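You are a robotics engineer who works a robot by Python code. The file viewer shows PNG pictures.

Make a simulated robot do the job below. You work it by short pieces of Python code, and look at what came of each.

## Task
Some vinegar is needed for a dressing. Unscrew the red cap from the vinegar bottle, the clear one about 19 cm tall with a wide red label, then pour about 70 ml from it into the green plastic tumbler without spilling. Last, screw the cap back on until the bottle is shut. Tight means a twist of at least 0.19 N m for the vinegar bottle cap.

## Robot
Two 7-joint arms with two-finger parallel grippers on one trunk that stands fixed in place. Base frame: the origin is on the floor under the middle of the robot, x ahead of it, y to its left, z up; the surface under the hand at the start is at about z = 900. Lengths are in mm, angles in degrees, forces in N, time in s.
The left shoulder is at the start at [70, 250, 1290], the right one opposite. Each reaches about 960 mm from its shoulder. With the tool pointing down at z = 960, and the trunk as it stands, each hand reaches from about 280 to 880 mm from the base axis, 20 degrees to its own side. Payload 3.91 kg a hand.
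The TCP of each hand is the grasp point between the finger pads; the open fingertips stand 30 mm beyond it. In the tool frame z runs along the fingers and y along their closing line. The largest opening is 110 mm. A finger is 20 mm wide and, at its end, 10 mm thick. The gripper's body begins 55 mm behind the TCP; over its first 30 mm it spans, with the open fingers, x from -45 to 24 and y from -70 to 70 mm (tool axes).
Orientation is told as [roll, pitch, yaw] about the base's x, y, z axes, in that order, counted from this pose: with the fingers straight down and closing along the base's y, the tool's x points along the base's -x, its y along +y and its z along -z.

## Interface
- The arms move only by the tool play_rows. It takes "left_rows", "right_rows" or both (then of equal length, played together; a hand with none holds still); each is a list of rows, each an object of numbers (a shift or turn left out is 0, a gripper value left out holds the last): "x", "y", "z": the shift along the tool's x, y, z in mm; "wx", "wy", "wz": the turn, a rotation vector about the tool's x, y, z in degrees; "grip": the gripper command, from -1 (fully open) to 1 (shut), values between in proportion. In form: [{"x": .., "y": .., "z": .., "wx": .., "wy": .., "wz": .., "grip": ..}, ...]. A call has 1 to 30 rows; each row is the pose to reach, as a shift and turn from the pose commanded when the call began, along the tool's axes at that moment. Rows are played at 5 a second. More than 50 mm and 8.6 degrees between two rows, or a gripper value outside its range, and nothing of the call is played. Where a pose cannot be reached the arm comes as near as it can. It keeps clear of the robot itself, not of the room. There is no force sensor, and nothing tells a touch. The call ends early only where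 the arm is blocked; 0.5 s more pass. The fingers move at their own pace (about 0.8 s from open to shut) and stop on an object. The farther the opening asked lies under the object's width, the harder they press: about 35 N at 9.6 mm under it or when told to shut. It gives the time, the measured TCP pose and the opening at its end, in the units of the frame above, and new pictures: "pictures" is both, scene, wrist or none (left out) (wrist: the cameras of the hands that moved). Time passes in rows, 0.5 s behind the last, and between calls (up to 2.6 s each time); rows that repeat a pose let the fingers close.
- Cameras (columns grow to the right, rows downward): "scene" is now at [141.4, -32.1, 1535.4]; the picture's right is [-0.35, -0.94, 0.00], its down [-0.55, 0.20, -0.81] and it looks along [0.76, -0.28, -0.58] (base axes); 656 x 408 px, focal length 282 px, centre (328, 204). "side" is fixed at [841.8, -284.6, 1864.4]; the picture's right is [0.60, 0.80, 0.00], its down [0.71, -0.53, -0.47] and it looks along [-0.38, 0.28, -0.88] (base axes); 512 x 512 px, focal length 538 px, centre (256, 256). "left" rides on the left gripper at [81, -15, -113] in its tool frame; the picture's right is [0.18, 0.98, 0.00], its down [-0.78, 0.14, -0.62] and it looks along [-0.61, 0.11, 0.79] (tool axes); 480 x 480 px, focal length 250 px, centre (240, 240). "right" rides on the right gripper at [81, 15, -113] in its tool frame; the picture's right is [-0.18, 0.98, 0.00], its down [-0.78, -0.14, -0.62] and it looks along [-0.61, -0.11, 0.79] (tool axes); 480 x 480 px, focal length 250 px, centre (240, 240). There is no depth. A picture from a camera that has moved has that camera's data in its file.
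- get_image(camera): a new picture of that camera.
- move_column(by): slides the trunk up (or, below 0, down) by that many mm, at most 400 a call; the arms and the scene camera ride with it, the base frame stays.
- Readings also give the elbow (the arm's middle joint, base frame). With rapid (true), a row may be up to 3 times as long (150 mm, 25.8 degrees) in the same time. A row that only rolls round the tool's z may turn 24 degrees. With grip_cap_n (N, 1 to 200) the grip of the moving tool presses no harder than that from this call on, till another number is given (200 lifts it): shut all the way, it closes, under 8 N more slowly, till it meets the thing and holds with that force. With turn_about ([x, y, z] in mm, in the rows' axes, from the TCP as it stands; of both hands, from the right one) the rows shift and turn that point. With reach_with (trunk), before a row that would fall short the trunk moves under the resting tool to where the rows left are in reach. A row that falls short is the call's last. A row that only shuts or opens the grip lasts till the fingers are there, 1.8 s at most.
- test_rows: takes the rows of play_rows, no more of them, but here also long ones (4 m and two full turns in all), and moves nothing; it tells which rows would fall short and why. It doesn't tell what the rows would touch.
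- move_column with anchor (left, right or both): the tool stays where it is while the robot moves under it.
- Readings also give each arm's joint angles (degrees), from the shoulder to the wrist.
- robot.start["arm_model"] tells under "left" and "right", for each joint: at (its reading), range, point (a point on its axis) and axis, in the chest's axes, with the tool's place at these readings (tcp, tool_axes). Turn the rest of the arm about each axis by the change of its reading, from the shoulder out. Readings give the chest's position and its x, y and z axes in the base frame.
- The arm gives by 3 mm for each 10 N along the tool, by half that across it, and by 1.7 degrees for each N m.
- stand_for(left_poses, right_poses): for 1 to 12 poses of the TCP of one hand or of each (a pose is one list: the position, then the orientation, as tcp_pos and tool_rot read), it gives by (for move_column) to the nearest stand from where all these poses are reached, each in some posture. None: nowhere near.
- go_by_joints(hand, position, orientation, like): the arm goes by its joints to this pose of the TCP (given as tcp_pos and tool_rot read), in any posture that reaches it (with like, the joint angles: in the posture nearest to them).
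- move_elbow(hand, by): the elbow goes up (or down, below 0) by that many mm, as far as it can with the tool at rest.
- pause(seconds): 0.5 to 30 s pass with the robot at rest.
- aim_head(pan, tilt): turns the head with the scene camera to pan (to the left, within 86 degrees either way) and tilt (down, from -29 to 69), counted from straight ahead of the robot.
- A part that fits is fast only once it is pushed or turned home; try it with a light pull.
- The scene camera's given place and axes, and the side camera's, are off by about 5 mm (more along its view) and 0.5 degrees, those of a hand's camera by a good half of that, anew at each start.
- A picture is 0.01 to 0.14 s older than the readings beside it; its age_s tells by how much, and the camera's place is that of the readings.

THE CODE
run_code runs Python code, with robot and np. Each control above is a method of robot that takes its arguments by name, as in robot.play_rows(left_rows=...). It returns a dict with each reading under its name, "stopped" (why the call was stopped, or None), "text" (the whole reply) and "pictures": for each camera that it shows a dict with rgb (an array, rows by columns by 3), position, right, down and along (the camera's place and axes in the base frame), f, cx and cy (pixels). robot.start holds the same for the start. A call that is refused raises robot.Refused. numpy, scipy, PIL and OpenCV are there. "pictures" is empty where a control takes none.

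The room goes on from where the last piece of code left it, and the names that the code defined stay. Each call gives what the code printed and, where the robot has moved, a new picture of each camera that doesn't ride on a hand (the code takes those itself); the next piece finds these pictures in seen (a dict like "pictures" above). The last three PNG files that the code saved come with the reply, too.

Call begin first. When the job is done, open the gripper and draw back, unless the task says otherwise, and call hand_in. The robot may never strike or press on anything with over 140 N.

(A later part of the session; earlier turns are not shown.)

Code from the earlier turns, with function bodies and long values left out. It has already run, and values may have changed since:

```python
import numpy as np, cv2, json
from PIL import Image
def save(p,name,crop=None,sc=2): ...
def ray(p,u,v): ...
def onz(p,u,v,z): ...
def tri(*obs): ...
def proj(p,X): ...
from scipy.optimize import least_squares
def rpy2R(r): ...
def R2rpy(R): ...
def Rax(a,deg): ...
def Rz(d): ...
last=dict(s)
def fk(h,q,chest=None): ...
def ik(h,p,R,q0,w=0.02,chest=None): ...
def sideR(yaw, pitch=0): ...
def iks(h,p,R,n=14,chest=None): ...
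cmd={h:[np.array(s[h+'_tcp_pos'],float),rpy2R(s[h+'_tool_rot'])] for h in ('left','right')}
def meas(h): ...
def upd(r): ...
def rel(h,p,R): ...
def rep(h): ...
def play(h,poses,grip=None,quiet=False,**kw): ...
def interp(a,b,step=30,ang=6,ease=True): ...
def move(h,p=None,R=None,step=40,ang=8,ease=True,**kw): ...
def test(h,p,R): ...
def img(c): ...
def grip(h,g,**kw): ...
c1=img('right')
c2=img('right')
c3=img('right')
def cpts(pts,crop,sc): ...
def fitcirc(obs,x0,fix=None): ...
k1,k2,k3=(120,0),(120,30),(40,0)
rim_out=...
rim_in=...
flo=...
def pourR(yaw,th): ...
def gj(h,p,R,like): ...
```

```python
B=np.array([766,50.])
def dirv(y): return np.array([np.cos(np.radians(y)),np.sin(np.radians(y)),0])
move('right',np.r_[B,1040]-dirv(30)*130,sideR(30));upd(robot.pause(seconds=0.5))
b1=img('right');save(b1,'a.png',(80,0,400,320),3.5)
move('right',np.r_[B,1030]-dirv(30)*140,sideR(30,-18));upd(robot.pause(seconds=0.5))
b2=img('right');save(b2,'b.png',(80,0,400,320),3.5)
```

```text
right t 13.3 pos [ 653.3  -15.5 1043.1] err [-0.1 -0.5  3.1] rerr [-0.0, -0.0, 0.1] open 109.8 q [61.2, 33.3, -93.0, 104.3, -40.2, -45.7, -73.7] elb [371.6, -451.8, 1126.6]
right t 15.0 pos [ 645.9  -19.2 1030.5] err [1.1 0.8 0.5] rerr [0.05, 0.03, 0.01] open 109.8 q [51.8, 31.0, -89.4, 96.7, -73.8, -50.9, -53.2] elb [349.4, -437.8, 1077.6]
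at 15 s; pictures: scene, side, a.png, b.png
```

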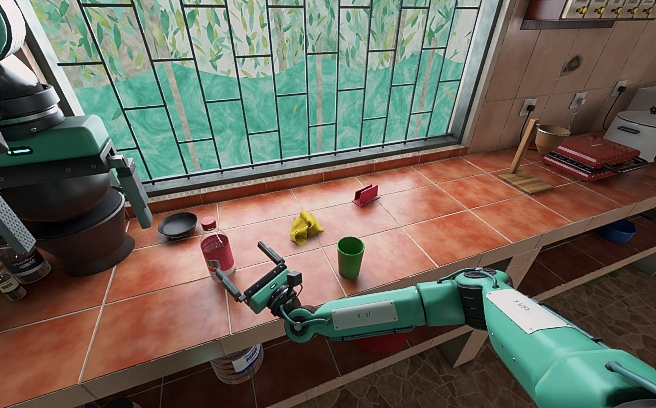

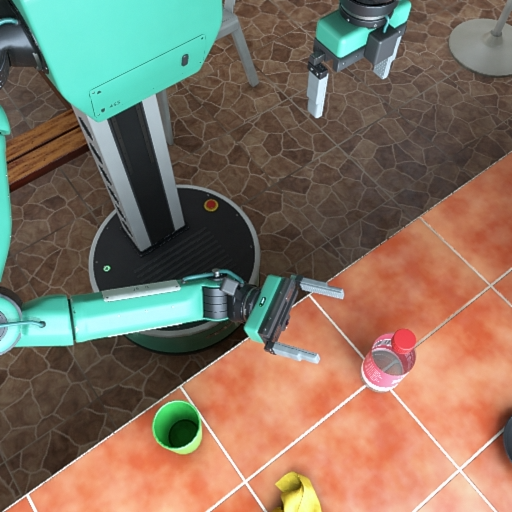

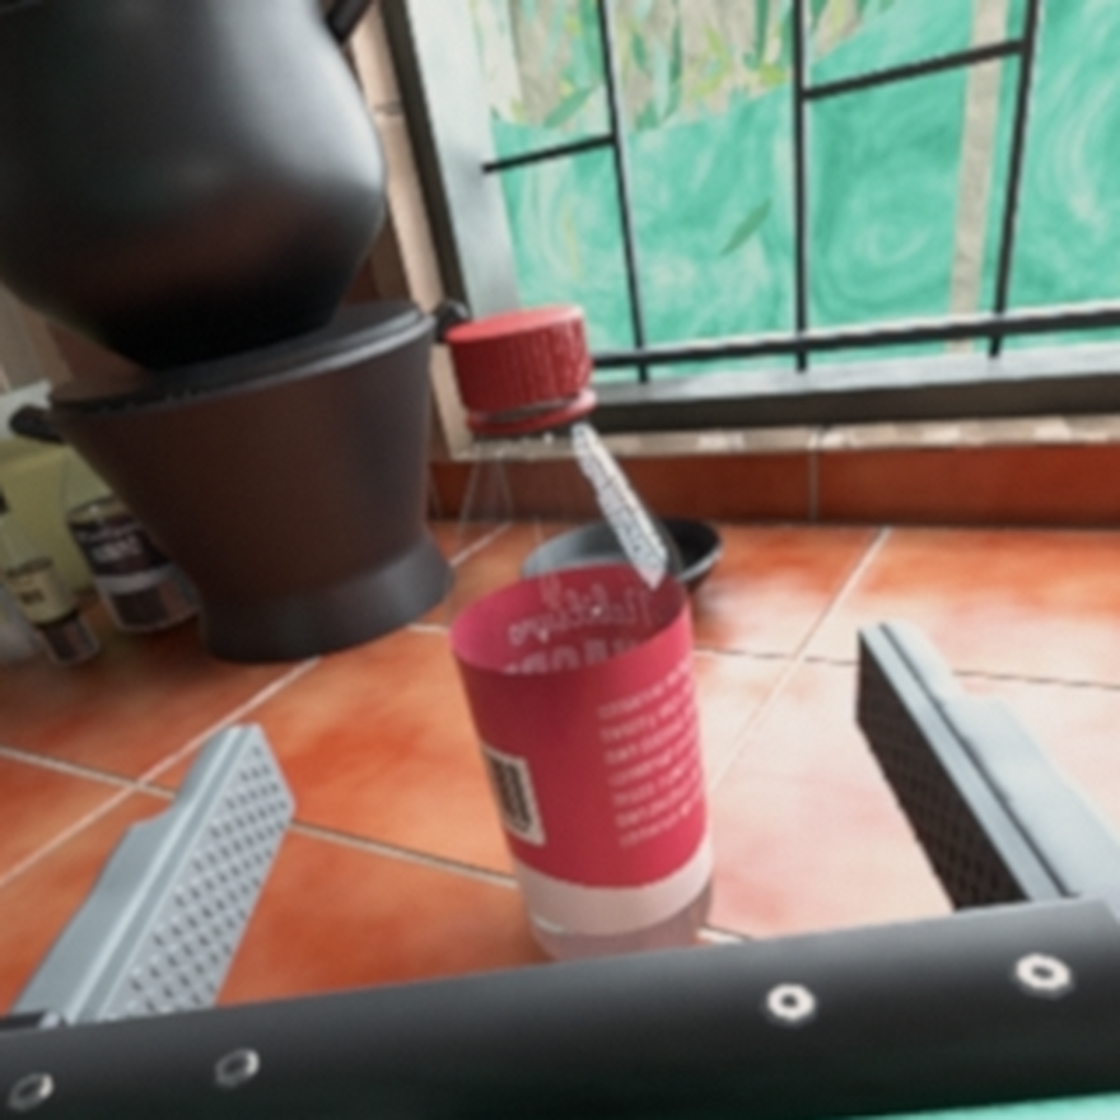

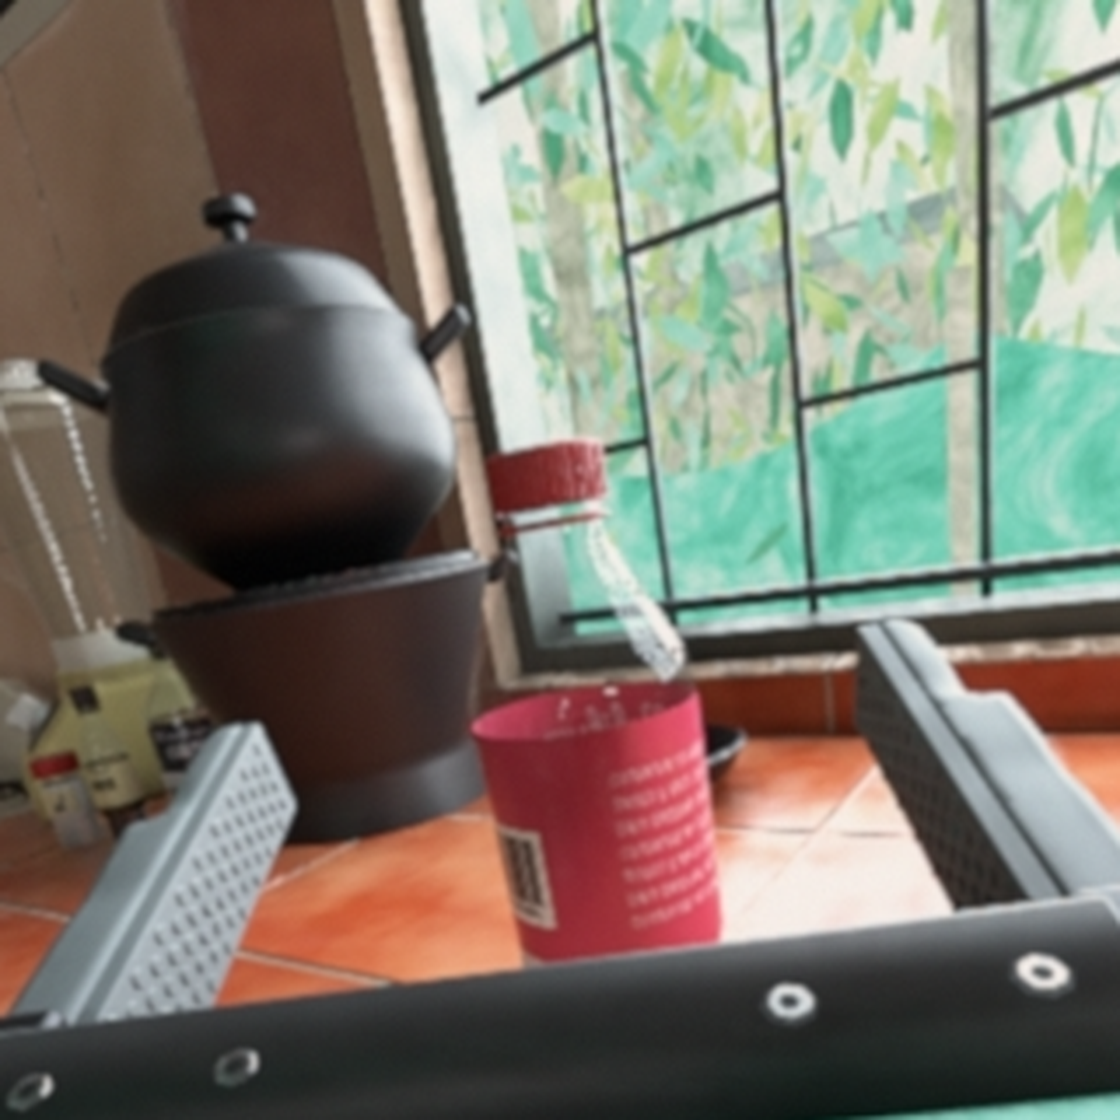

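```python
move('right',np.r_[B,1010]-dirv(30)*130,sideR(30))
move('left',[700,62,1180],rpy2R([0,0,0]));upd(robot.pause(seconds=0.5))
l1=img('left');save(l1,'a.png',(120,60,360,300),4)
move('left',[766,50,1160],rpy2R([0,0,0]));upd(robot.pause(seconds=0.5))
l2=img('left');save(l2,'b.png',(120,60,360,300),4)
b3=img('right');save(b3,'c.png',(80,0,400,320),3.5)
```

```text
right t 16.6 pos [ 651.9  -14.5 1011.4] err [-1.5  0.5  1.4] rerr [0.09, 0.05, 0.0] open 109.8 q [57.0, 32.4, -91.7, 101.0, -45.4, -44.4, -71.2] elb [361.7, -446.1, 1104.8]
left t 19.2 pos [ 700.    61.4 1181.4] err [ 0.  -0.6  1.4] rerr [0.0, 0.2, 0.0] open 109.8 q [99.3, 16.4, -93.6, 69.0, 98.6, -92.3, 52.6] elb [453.5, 342.3, 1353.2]
left t 21.4 pos [ 765.5   51.3 1160.8] err [-0.5  1.3  0.8] rerr [0.0, 0.1, 0.0] open 109.8 q [96.0, 6.8, -93.7, 47.8, 96.4, -91.7, 40.8] elb [470.4, 279.4, 1341.2]
at 22 s; pictures: scene, side, a.png, b.png, c.png
```

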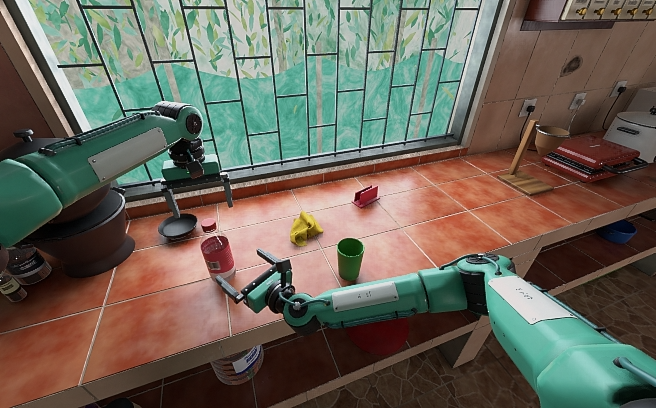

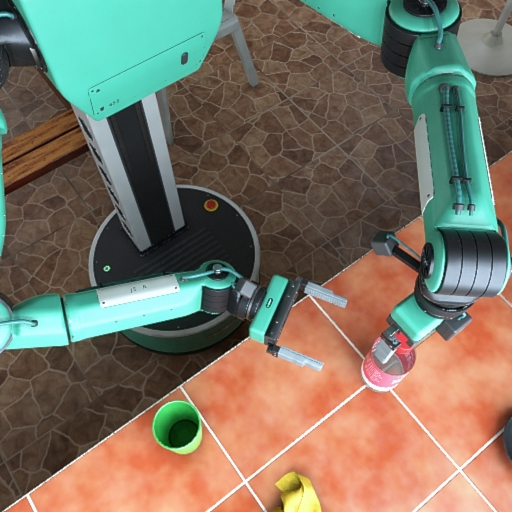

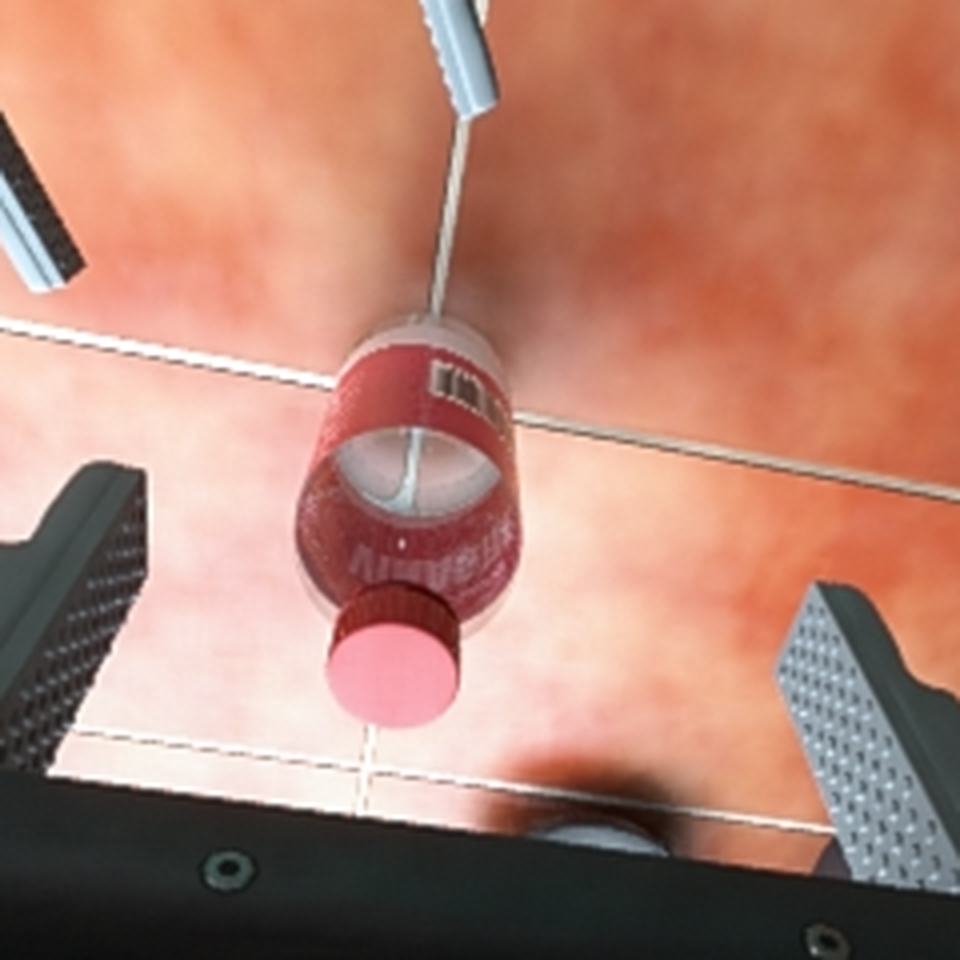

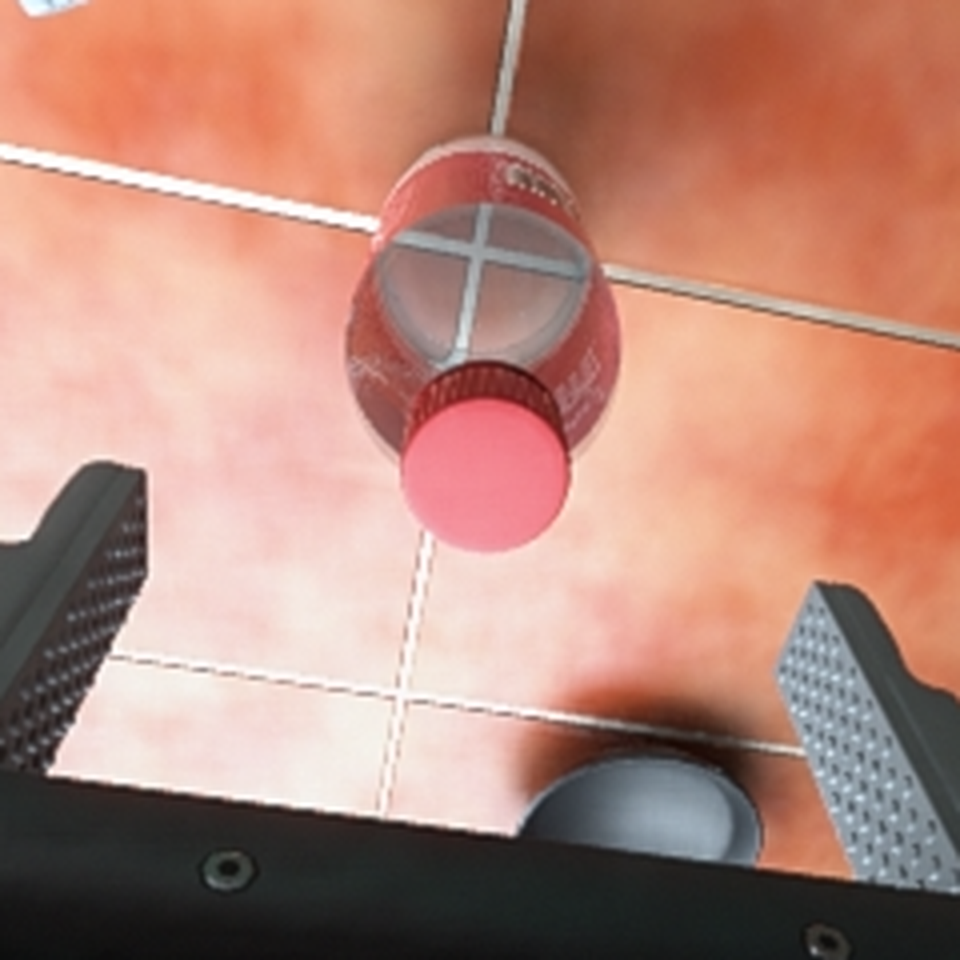

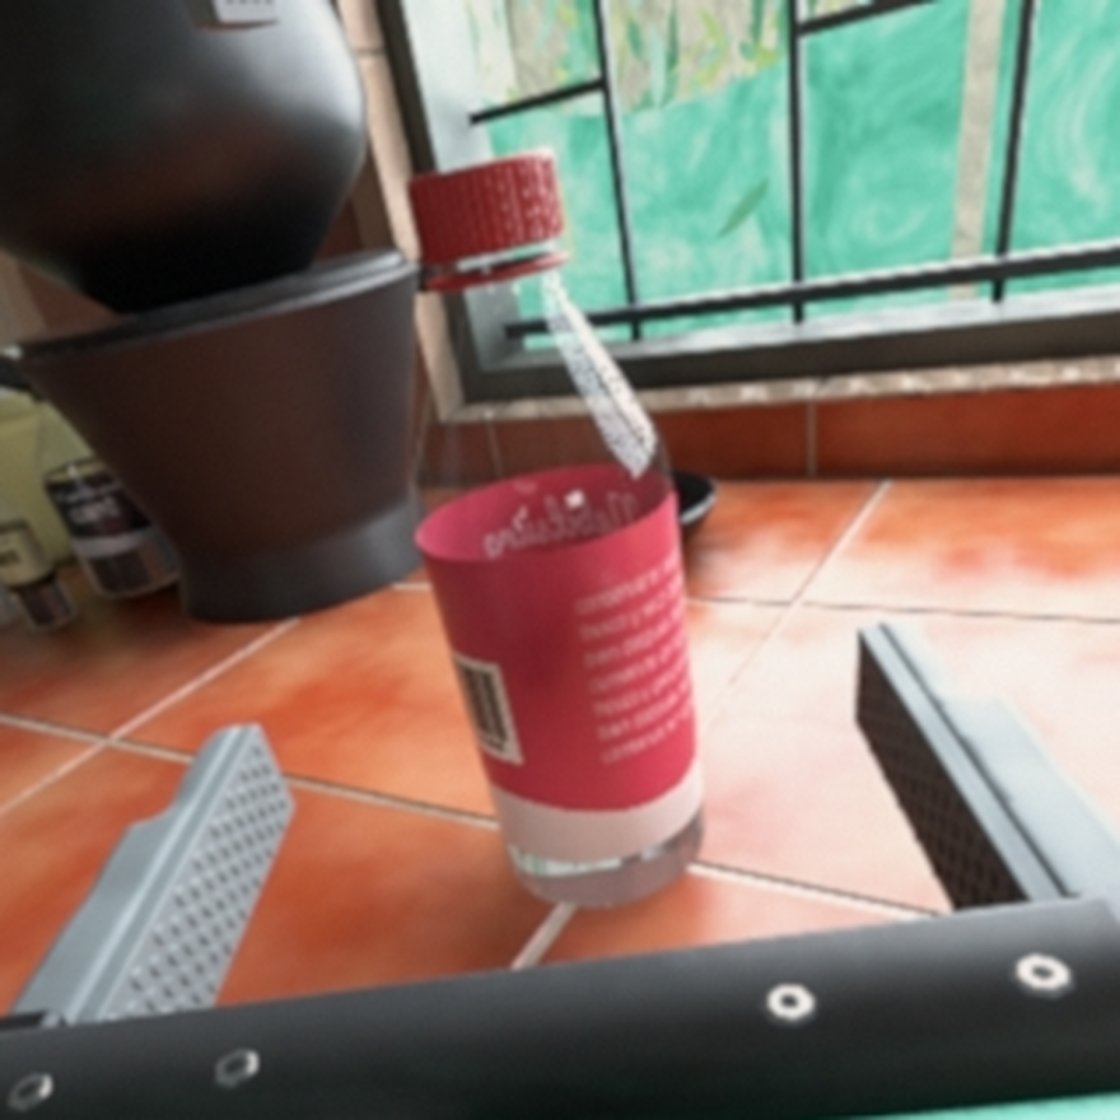

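```python
LV=[]
for yaw in (0,-70,-140,70,130):
    if yaw==70: move('left',R=rpy2R([0,0,0]),ang=20,quiet=True)
    move('left',[766,52,1150],rpy2R([0,0,yaw]),ang=20 if yaw else 8);upd(robot.pause(seconds=0.5))
    p=img('left');LV.append((yaw,p,meas('left')))
def montage(ims,name,cols):
    w,h=ims[0].size;rows=(len(ims)+cols-1)//cols
    M=Image.new('RGB',(w*cols,h*rows))
    for i,im in enumerate(ims): M.paste(im,((i%cols)*w,(i//cols)*h))
    M.save(name)
def crop(p,c,sc,gain=None):
    a=np.asarray(p['rgb']).astype(np.uint8)
    if gain: a=(255*(a/255.)**gain).astype(np.uint8)
    im=Image.fromarray(a).crop(c);return im.resize((int(im.width*sc),int(im.height*sc)),Image.LANCZOS)
montage([crop(p,(180,80,300,220),4) for _,p,_ in LV],'a.png',3)
```

```text
left t 22.7 pos [ 765.2   49.4 1150.3] err [-0.8 -2.6  0.3] rerr [0.0, 0.1, 0.0] open 109.8 q [95.2, 7.0, -93.7, 48.1, 95.9, -91.1, 40.9] elb [469.5, 277.9, 1335.5]
left t 24.9 pos [ 764.8   52.2 1151.7] err [-1.2  0.2  1.7] rerr [-0.25, -0.2, 0.1] open 109.8 q [94.4, 7.5, -92.2, 48.8, 94.3, -91.2, -28.5] elb [466.3, 281.4, 1333.8]
left t 26.9 pos [ 764.5   51.7 1151.8] err [-1.5 -0.3  1.8] rerr [-0.27, 0.17, -0.3] open 109.8 q [93.9, 7.3, -90.2, 48.5, 92.8, -92.6, -99.1] elb [468.6, 283.1, 1325.3]
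left t 31.6 pos [ 764.4   52.5 1152. ] err [-1.6  0.5  2. ] rerr [0.15, -0.16, 0.1] open 109.8 q [95.8, 7.4, -94.8, 49.0, 96.6, -90.4, 111.4] elb [468.1, 279.8, 1336.0]
left t 33.7 pos [ 765.4   52.6 1150. ] err [-0.6  0.6  0. ] rerr [-0.08, -0.06, -0.0] open 109.8 q [96.7, 7.2, -96.8, 48.5, 98.8, -89.5, 171.0] elb [467.4, 280.5, 1344.2]
at 34 s; pictures: scene, side, a.png
```

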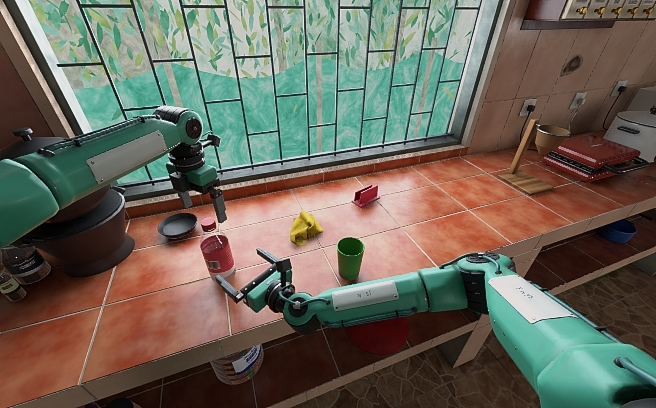

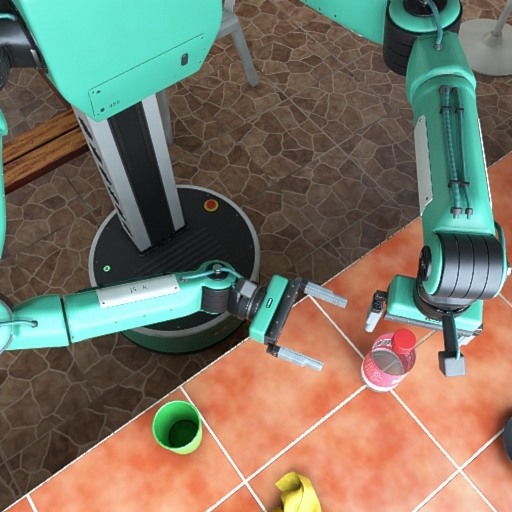

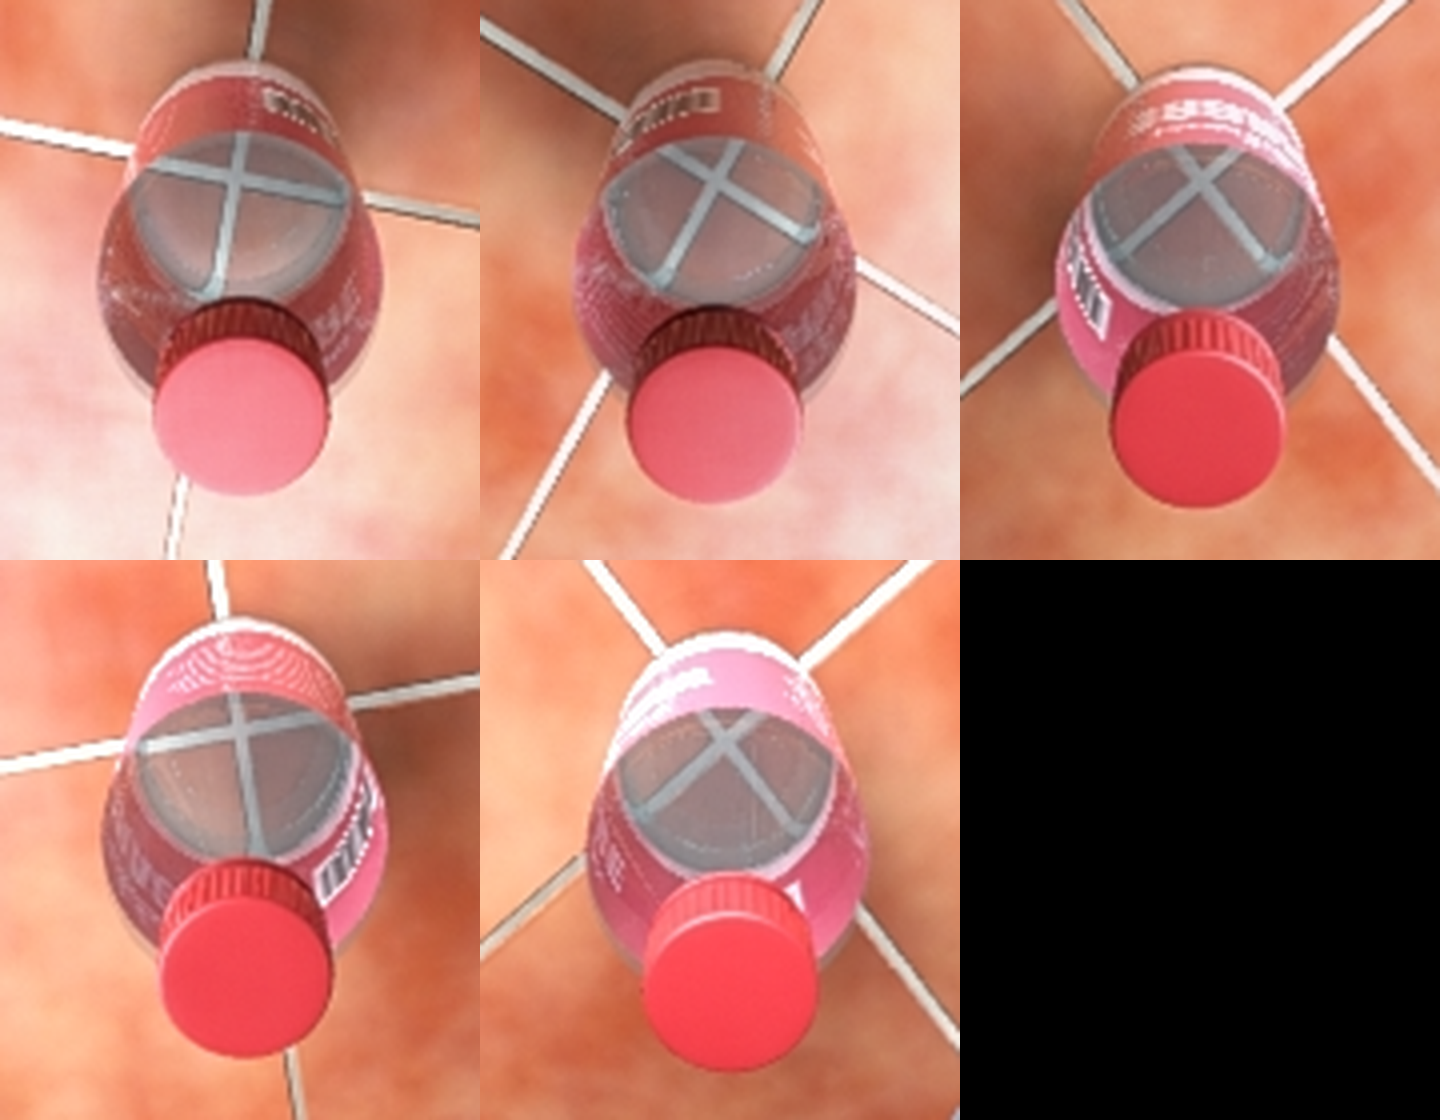

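```python
cen=[(241,417),(715-480,425),(1198-960,430),(246,977-560),(732-480,992-560)]
obs=[(LV[i][1],180+c[0]/4,80+c[1]/4) for i,c in enumerate(cen)]
print('cap top',tri(*obs))
print(tri(*obs,(l1,120+393/4,60+674/4),(l2,120+486/4,60+474/4)))
for o in obs: print(onz(*o,1095))
crs=[(234,180),(719-480,180),(1201-960,182),(240,730-560),(724-480,744-560)]
print('cross',tri(*[(LV[i][1],180+c[0]/4,80+c[1]/4) for i,c in enumerate(crs)]))
# right cam: silhouette helper
def sil(p,l,r):
    # left / right silhouette px -> axis-bearing and radius
    return ray(p,*l),ray(p,*r)
def rz(p,u,v,c):
    o,d=ray(p,u,v); t=((c-o[:2])@d[:2])/(d[:2]@d[:2]); X=o+t*d
    n=np.array([-d[1],d[0]])/np.hypot(d[0],d[1])
    return round(float((X[:2]-c)@n),1),round(float(X[2]),1)
k=(80,0)
lt=[(b1,cpts([(451,638),(470,664),(540,673),(620,657),(688,600),(600,566),(520,580)],k,3.5)),
    (b2,cpts([(472,725),(520,739),(600,732),(697,693),(620,684),(540,695)],k,3.5)),
    (b3,cpts([(416,533),(470,561),(560,548),(640,520),(675,487),(590,464),(500,482)],k,3.5))]
print('label top',fitcirc(lt,[766,52,1020,36]))
c=np.array([766,52.])
for nm,p,pts in [('b3',b3,[(409,180),(553,150),(424,258),(565,232),(427,285),(569,258),(416,533),(675,487),(497,790),(700,765),(508,845),(704,820),(520,880),(700,860),(440,400),(620,360),(655,420),(560,280)]),('b2',b2,[(486,458),(603,440),(494,513),(608,495),(498,528),(608,513),(472,725),(697,693)])]:
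    for pt in pts: print(nm,pt,rz(p,*cpts([pt],k,3.5)[0],c))
```

```text
cap top (array([ 764.4,   51.7, 1093.6]), [0.9, 0.7, 1.9, 0.7, 0.6])
(array([ 764.3,   51.6, 1093.4]), [0.9, 0.8, 1.9, 0.8, 0.4, 1.1, 0.5])
[ 763.4   52.3 1095. ]
[ 763.9   53.1 1095. ]
[ 766.    50.6 1095. ]
[ 763.9   51.6 1095. ]
[ 764.6   50.8 1095. ]
cross (array([765.3,  50.8, 914.9]), [0.3, 1.2, 1.5, 0.1, 0.7])
label top (array([ 764. ,   51.5, 1019.1,   35.3]), 1.13)
b3 (409, 180) (16.3, 1093.9)
b3 (553, 150) (-16.0, 1093.3)
b3 (424, 258) (17.0, 1079.5)
b3 (565, 232) (-16.0, 1078.3)
b3 (427, 285) (17.8, 1074.3)
b3 (569, 258) (-16.0, 1073.2)
b3 (416, 533) (36.0, 1020.5)
b3 (675, 487) (-35.0, 1018.2)
b3 (497, 790) (33.5, 934.2)
b3 (700, 765) (-34.1, 928.8)
b3 (508, 845) (34.9, 911.4)
b3 (704, 820) (-33.6, 905.9)
b3 (520, 880) (34.2, 894.9)
b3 (700, 860) (-30.7, 887.9)
b3 (440, 400) (21.2, 1050.1)
b3 (620, 360) (-24.7, 1050.3)
b3 (655, 420) (-31.6, 1035.4)
b3 (560, 280) (-13.2, 1069.3)
b2 (486, 458) (15.7, 1094.7)
b2 (603, 440) (-18.0, 1093.6)
b2 (494, 513) (16.4, 1079.9)
b2 (608, 495) (-17.2, 1079.0)
b2 (498, 528) (16.1, 1075.7)
b2 (608, 513) (-16.4, 1074.2)
b2 (472, 725) (35.4, 1020.3)
b2 (697, 693) (-35.5, 1018.1)
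at 34 s; pictures: none, as the robot has not moved
```

```python
def turn(h,deg,step=15,dz=0,**kw):
    p,R=cmd[h];n=max(1,int(np.ceil(abs(deg)/step)))
    return play(h,[(p+np.array([0,0,dz*i/n]),Rz(deg*i/n)@R) for i in range(1,n+1)],**kw)
def settle(h,p,R=None,n=2,tol=0.6):
    p=np.array(p,float)
    for i in range(n):
        upd(robot.pause(seconds=0.5))
        e=p-meas(h)[0]
        if np.abs(e).max()<tol: break
        play(h,[(cmd[h][0]+0.8*e,cmd[h][1])]*2,quiet=True)
    rep(h)
turn('left',-130,step=20)
B=np.array([764.2,51.6])
move('right',np.r_[B,1000]-dirv(30)*70,sideR(30),step=25)
move('right',np.r_[B,1000],sideR(30),step=15)
settle('right',np.r_[B,1000])
save(img('right'),'a.png',None,2);save(img('left'),'b.png',(120,40,360,280),4)
```

```text
left t 36.0 pos [ 765.    52.6 1150.5] err [-1.   0.6  0.5] rerr [0.1, 0.3, -0.2] open 109.8 q [94.2, 7.2, -92.4, 48.4, 94.3, -91.3, 40.9] elb [466.8, 280.4, 1333.1]
right t 37.2 pos [ 703.5   16.2 1001.7] err [-0.1 -0.4  1.7] rerr [0.2, 0.02, -0.0] open 109.8 q [57.1, 24.9, -90.2, 88.5, -48.2, -39.7, -67.2] elb [381.6, -400.6, 1106.4]
right t 39.2 pos [ 765.8   51.8 1000.1] err [1.6 0.2 0.1] rerr [0.1, 0.02, 0.0] open 109.8 q [59.5, 16.4, -89.0, 73.8, -50.6, -34.0, -61.9] elb [405.3, -346.0, 1107.2]
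right t 41.3 pos [ 763.4   51.4 1000.1] err [ 0.2 -0.4  0.3] rerr [0.19, 0.07, -0.0] open 109.8 q [59.5, 16.5, -89.1, 74.2, -50.4, -34.2, -62.1] elb [404.8, -346.0, 1111.0]
at 41 s; pictures: scene, side, a.png, b.png
```

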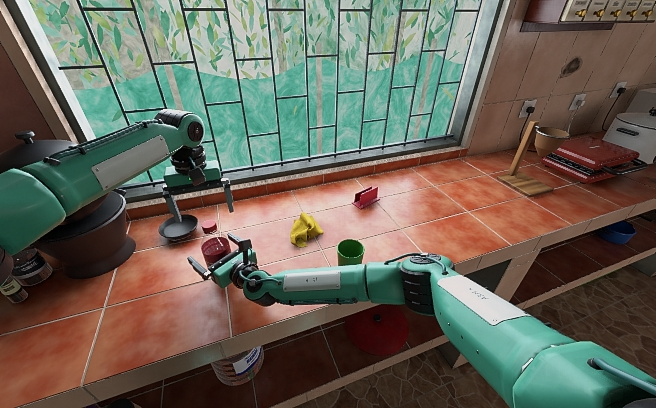

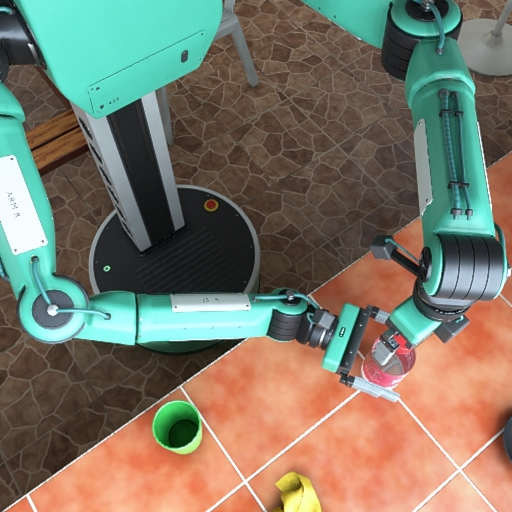

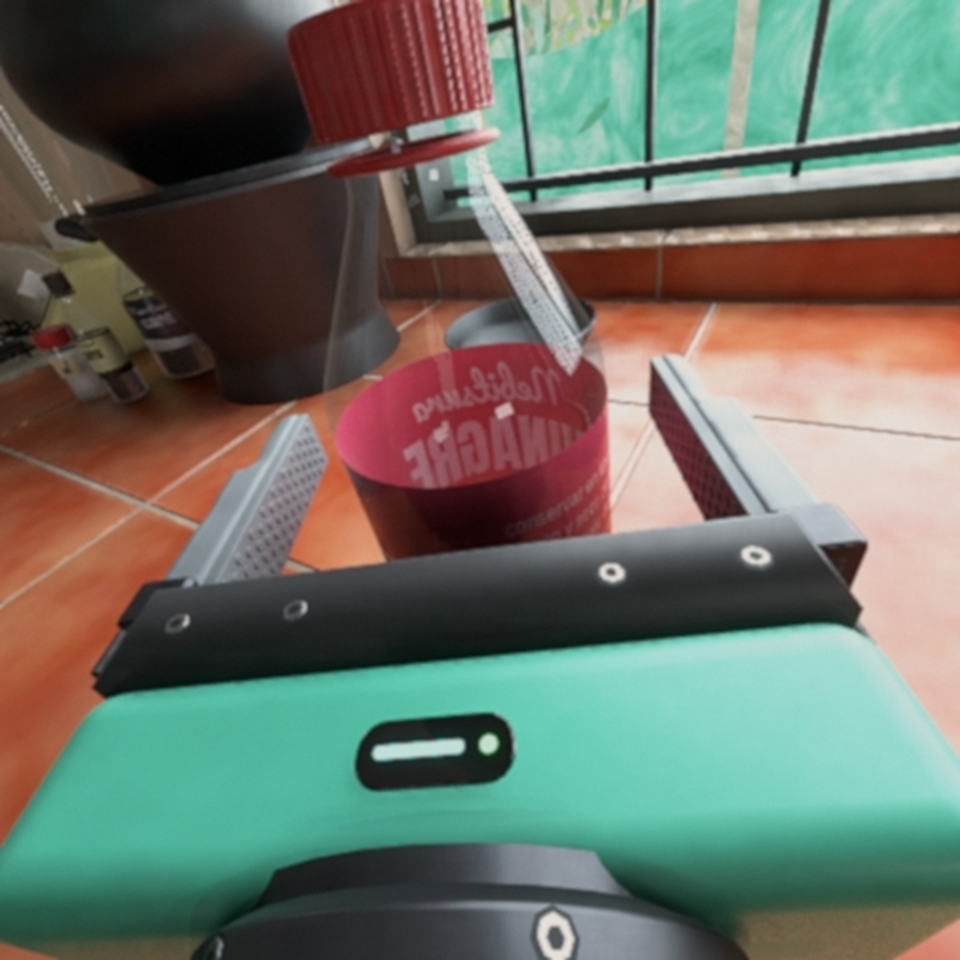

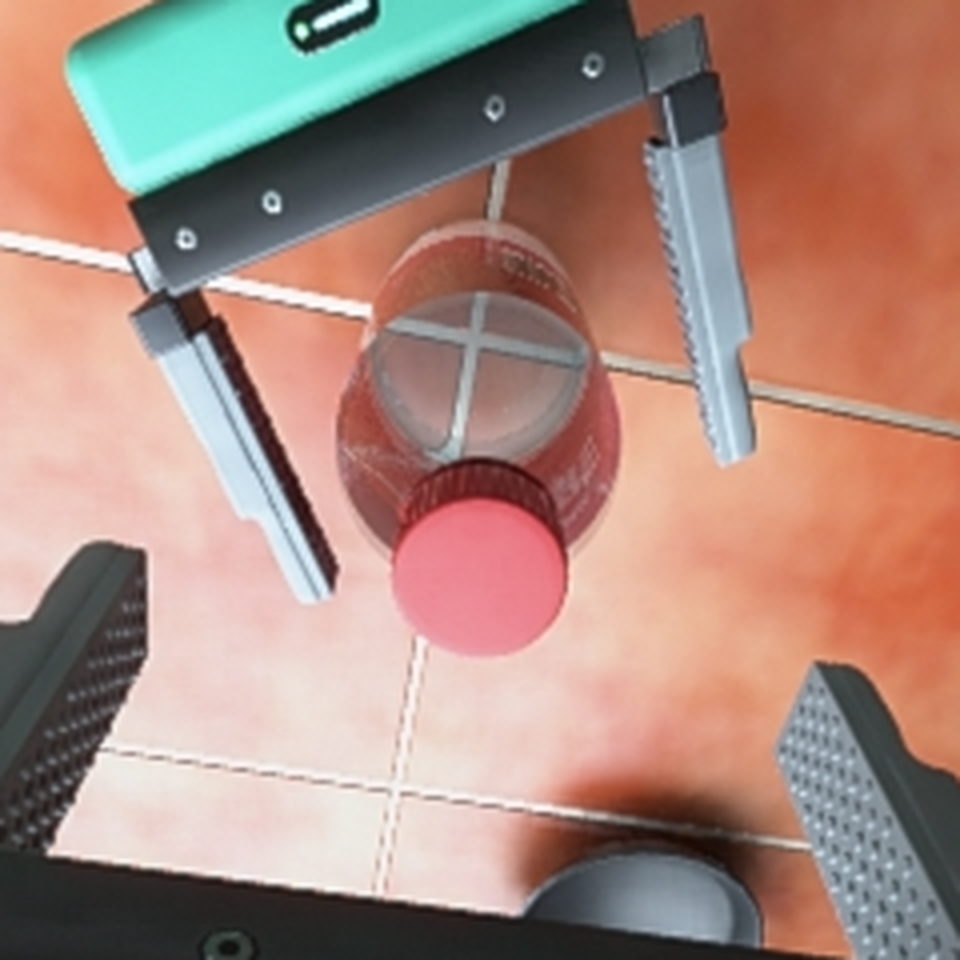

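```python
def G(w): return float(1-2*w/110)
move('right',cmd['right'][0]+[0,0,3],quiet=True)
p,R=cmd['right']
play('right',[(p,R,G(w)) for w in (90,82,78,78)])
r0=img('right')
play('right',[(p,R,G(w)) for w in (74,70,66,62,58)]+[(p,R,1.0)]*3)
r1=img('right');ll=img('left')
montage([crop(r0,(100,0,380,280),2.5),crop(r1,(100,0,380,280),2.5)],'a.png',2);save(ll,'b.png',(120,40,360,280),4)
```

```text
right t 43.2 pos [ 762.9   52.  1002.5] err [-0.3  0.2 -0.3] rerr [0.04, -0.2, -0.1] open 78.0 q [59.6, 16.7, -89.0, 74.6, -50.2, -34.3, -62.5] elb [404.7, -344.0, 1106.9]
right t 45.0 pos [ 763.3   52.1 1002.7] err [ 0.1  0.3 -0.1] rerr [0.37, 0.33, -0.2] open 69.1 q [59.7, 16.7, -89.0, 74.5, -49.7, -34.1, -62.6] elb [404.7, -344.0, 1106.9]
at 45 s; pictures: scene, side, a.png, b.png
```

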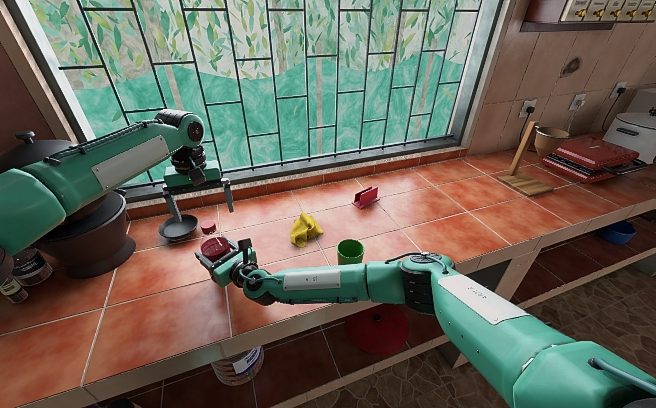

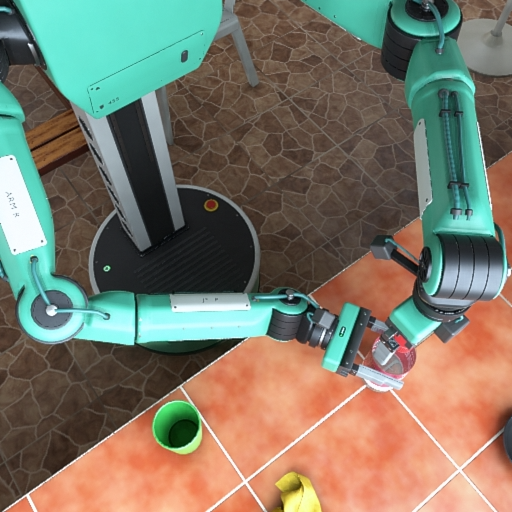

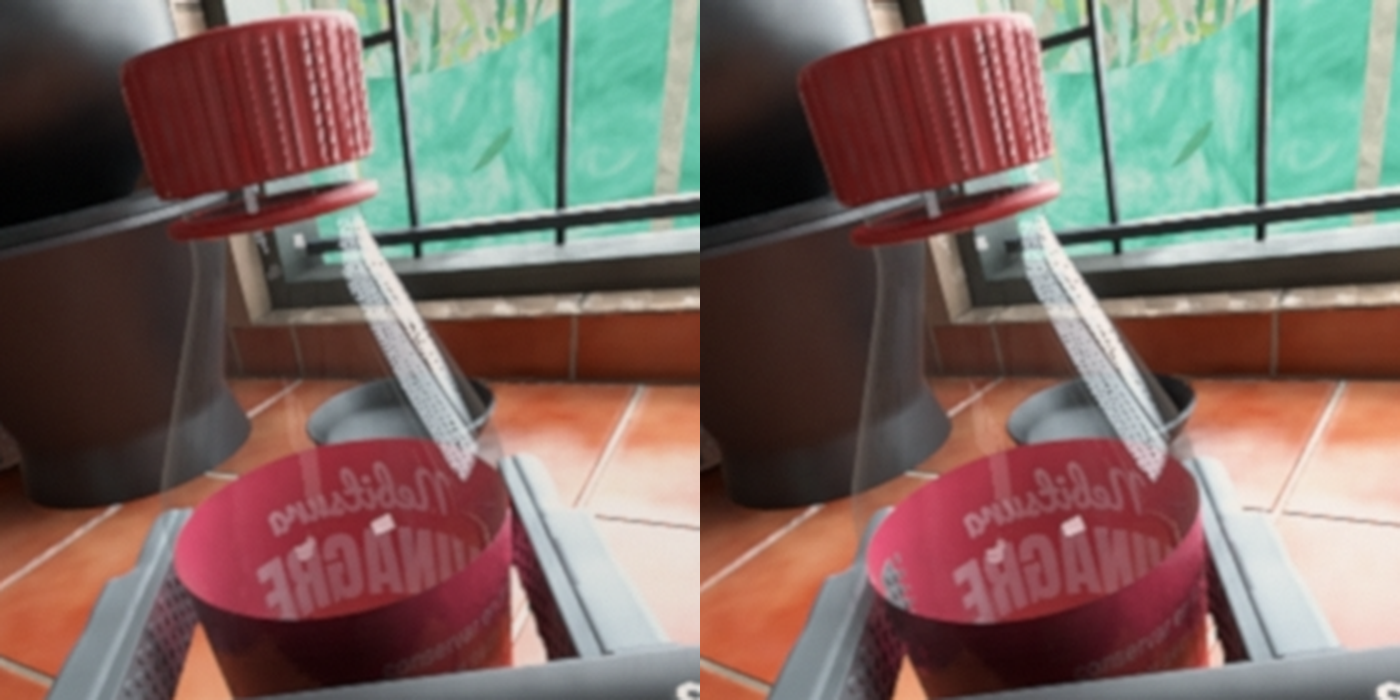

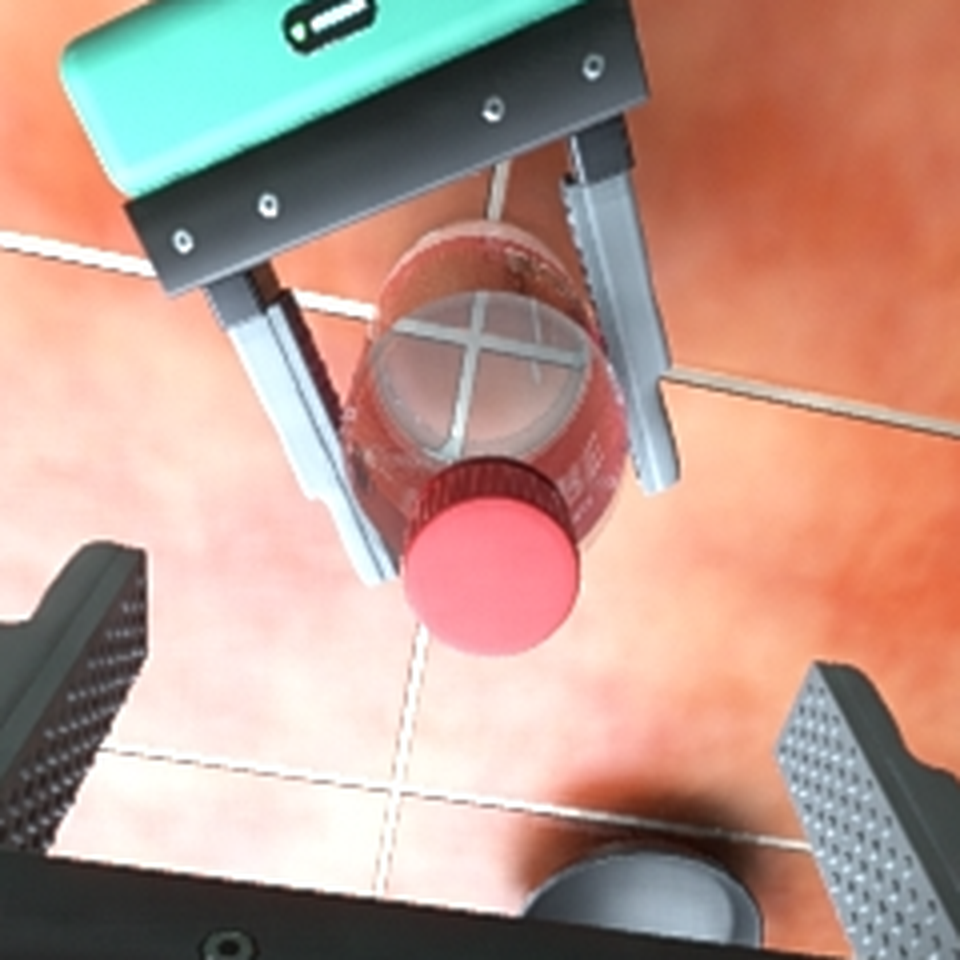

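```python
pb=cmd['right'][0].copy()
move('right',pb+[0,0,8],step=4)
upd(robot.pause(seconds=0.5))
r2=img('right');l3=img('left')
move('right',pb+[0,0,0.0],step=3)
upd(robot.pause(seconds=0.5));rep('right');rep('left')
r3=img('right');l4=img('left')
montage([crop(x,(120,0,300,120),4) for x in (r0,r1,r2,r3)],'a.png',2)
montage([crop(x,(180,80,300,220),4) for x in (ll,l3,l4)],'b.png',3)
```

```text
right t 45.9 pos [ 763.4   53.3 1010.8] err [ 0.2  1.5 -0. ] rerr [0.23, 0.2, 0.0] open 69.1 q [60.3, 16.9, -89.0, 75.4, -48.2, -34.3, -63.8] elb [406.7, -346.2, 1113.2]
right t 47.7 pos [ 764.9   52.1 1003.8] err [1.7 0.3 1. ] rerr [0.24, 0.17, 0.1] open 69.1 q [59.6, 16.6, -88.8, 74.3, -49.9, -33.9, -62.6] elb [406.5, -344.3, 1109.4]
right t 48.2 pos [ 764.8   52.1 1003.8] err [1.6 0.3 1. ] rerr [0.17, 0.11, 0.0] open 69.1 q [59.6, 16.6, -88.8, 74.3, -49.9, -34.0, -62.6] elb [406.5, -344.3, 1109.4]
left t 48.2 pos [ 765.9   50.6 1150.3] err [-0.1 -1.4  0.3] rerr [-0.0, 0.2, 0.2] open 109.8 q [94.3, 7.1, -92.4, 48.3, 94.3, -91.4, 41.3] elb [466.8, 280.4, 1333.1]
at 48 s; pictures: scene, side, a.png, b.png
```

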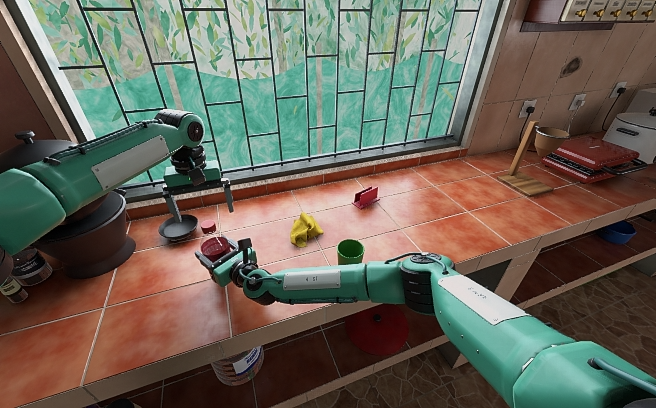

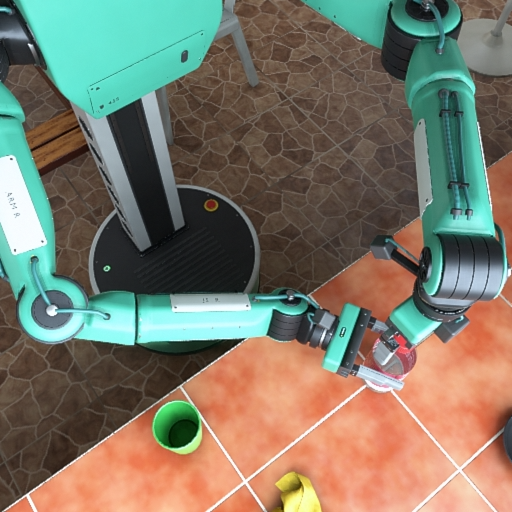

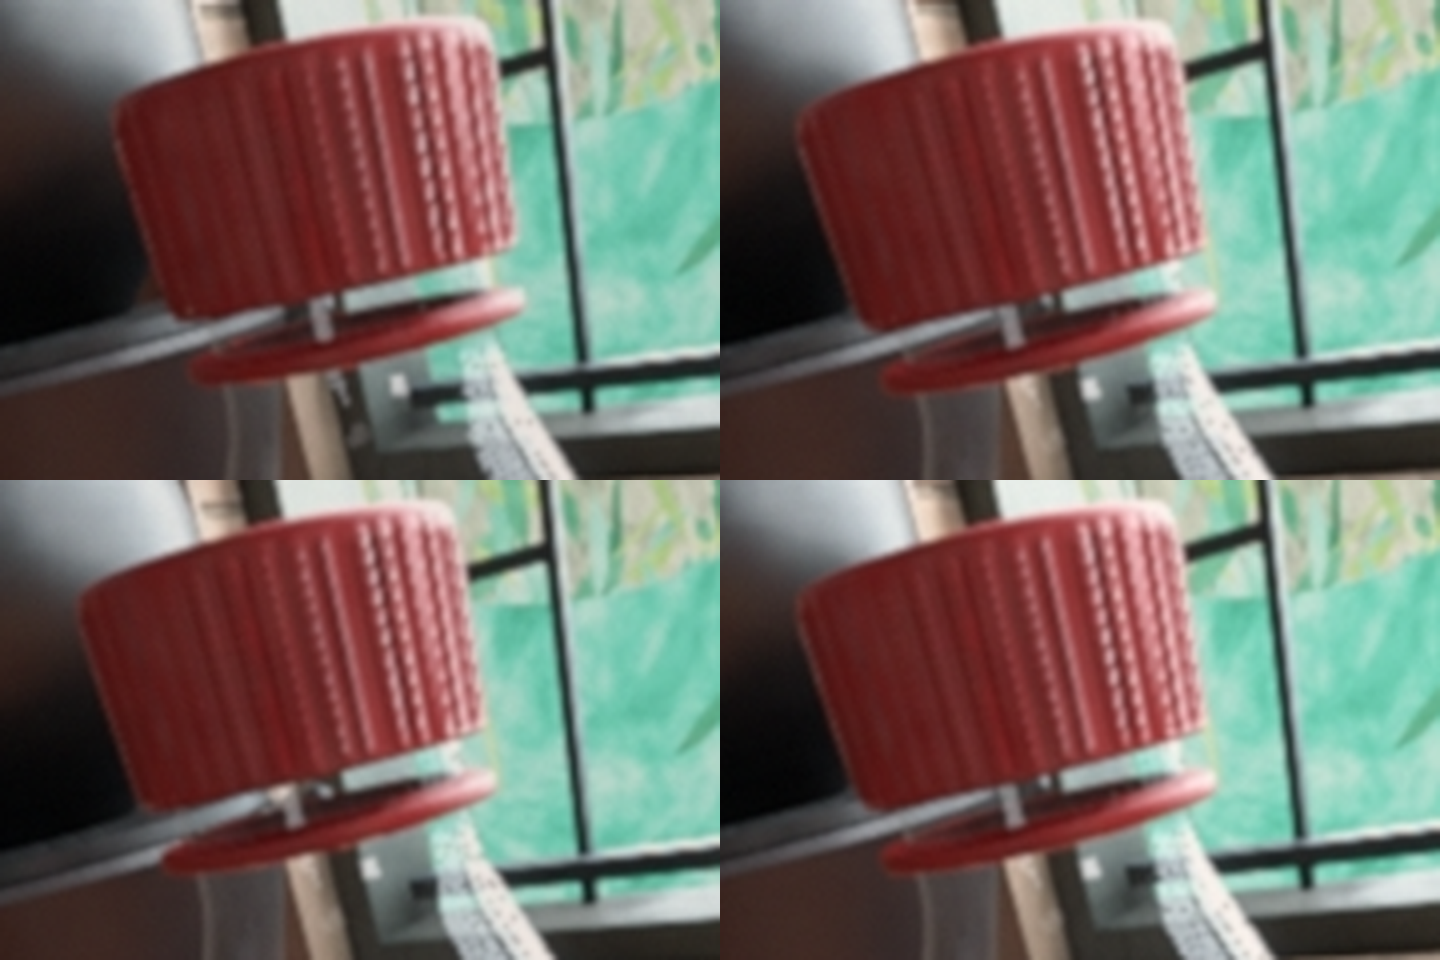

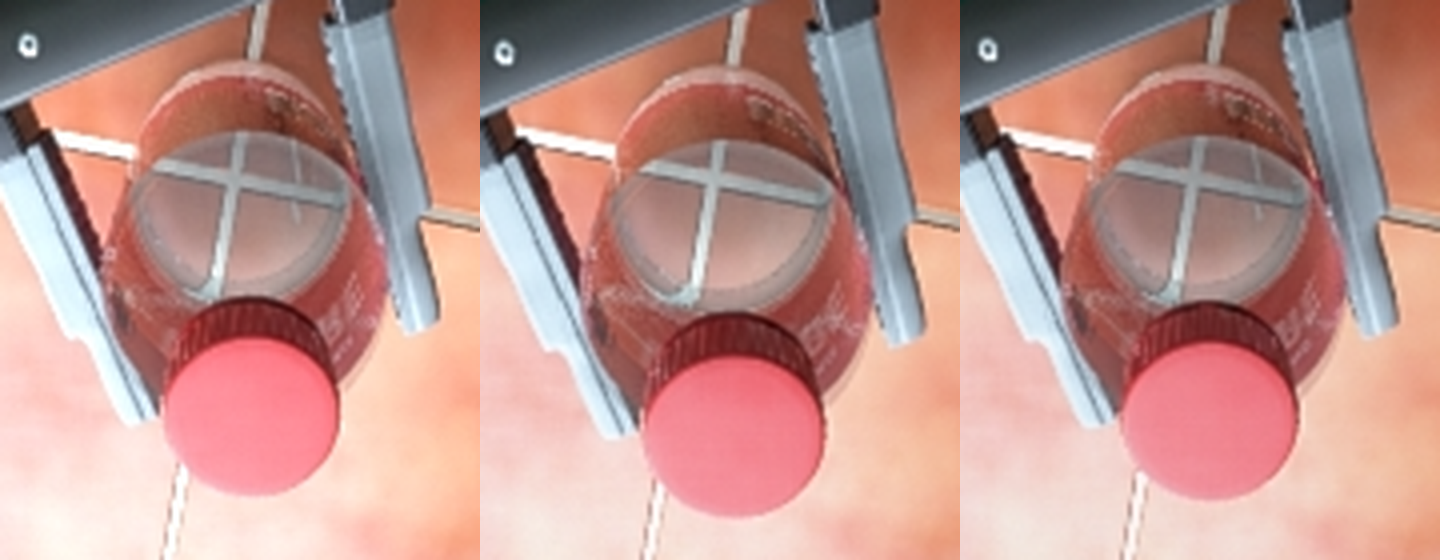

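```python
p,R=cmd['right']
play('right',[(p+[0,0,-0.7],R)]*2,quiet=True)
p=cmd['right'][0]
play('right',[(p,R,G(w)) for w in (58,62,66,70,74,78,78)])
upd(robot.pause(seconds=0.5));r4=img('right')
def redspan(p,rows=(60,)):
    a=np.asarray(p['rgb']).astype(int)
    m=(a[...,0]>a[...,1]*1.6)&(a[...,0]>50)
    out=[]
    for v in rows:
        xs=np.where(m[v,120:290])[0]+120;out.append((int(xs.min()),int(xs.max())))
    return out
print([redspan(x,(40,50,60)) for x in (r0,r1,r4)])
left30=np.array([-.5,.866,0])
move('right',p-1.5*left30,quiet=True);upd(robot.pause(seconds=0.5));r5=img('right');print(redspan(r5,(40,50,60)))
p=cmd['right'][0]
play('right',[(p,R,G(w)) for w in (74,70,66,62,58)]+[(p,R,1.0)]*3)
r6=img('right');print(redspan(r6,(40,50,60)))
l5=img('left')
montage([crop(x,(120,0,300,120),4) for x in (r1,r4,r5,r6)],'a.png',2)
montage([crop(x,(180,80,300,220),4) for x in (LV[0][1],l4,l5)],'b.png',3)
```

```text
right t 50.8 pos [ 763.9   51.  1001.4] err [ 0.7 -0.8 -0.7] rerr [-0.04, -0.09, 0.2] open 78.3 q [59.4, 16.6, -88.8, 74.2, -50.3, -33.9, -62.6] elb [403.0, -344.5, 1108.4]
[[(149, 243), (153, 245), (156, 242)], [(140, 235), (143, 232), (147, 231)], [(147, 237), (150, 243), (153, 236)]]
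[(145, 240), (149, 237), (152, 236)]
right t 54.8 pos [ 763.9   51.6 1002.5] err [-0.   1.1  0.4] rerr [0.05, 0.3, 0.0] open 68.7 q [59.5, 16.7, -88.7, 74.3, -49.7, -33.7, -62.8] elb [405.3, -344.3, 1106.4]
[(143, 234), (147, 240), (150, 237)]
at 55 s; pictures: scene, side, a.png, b.png
```

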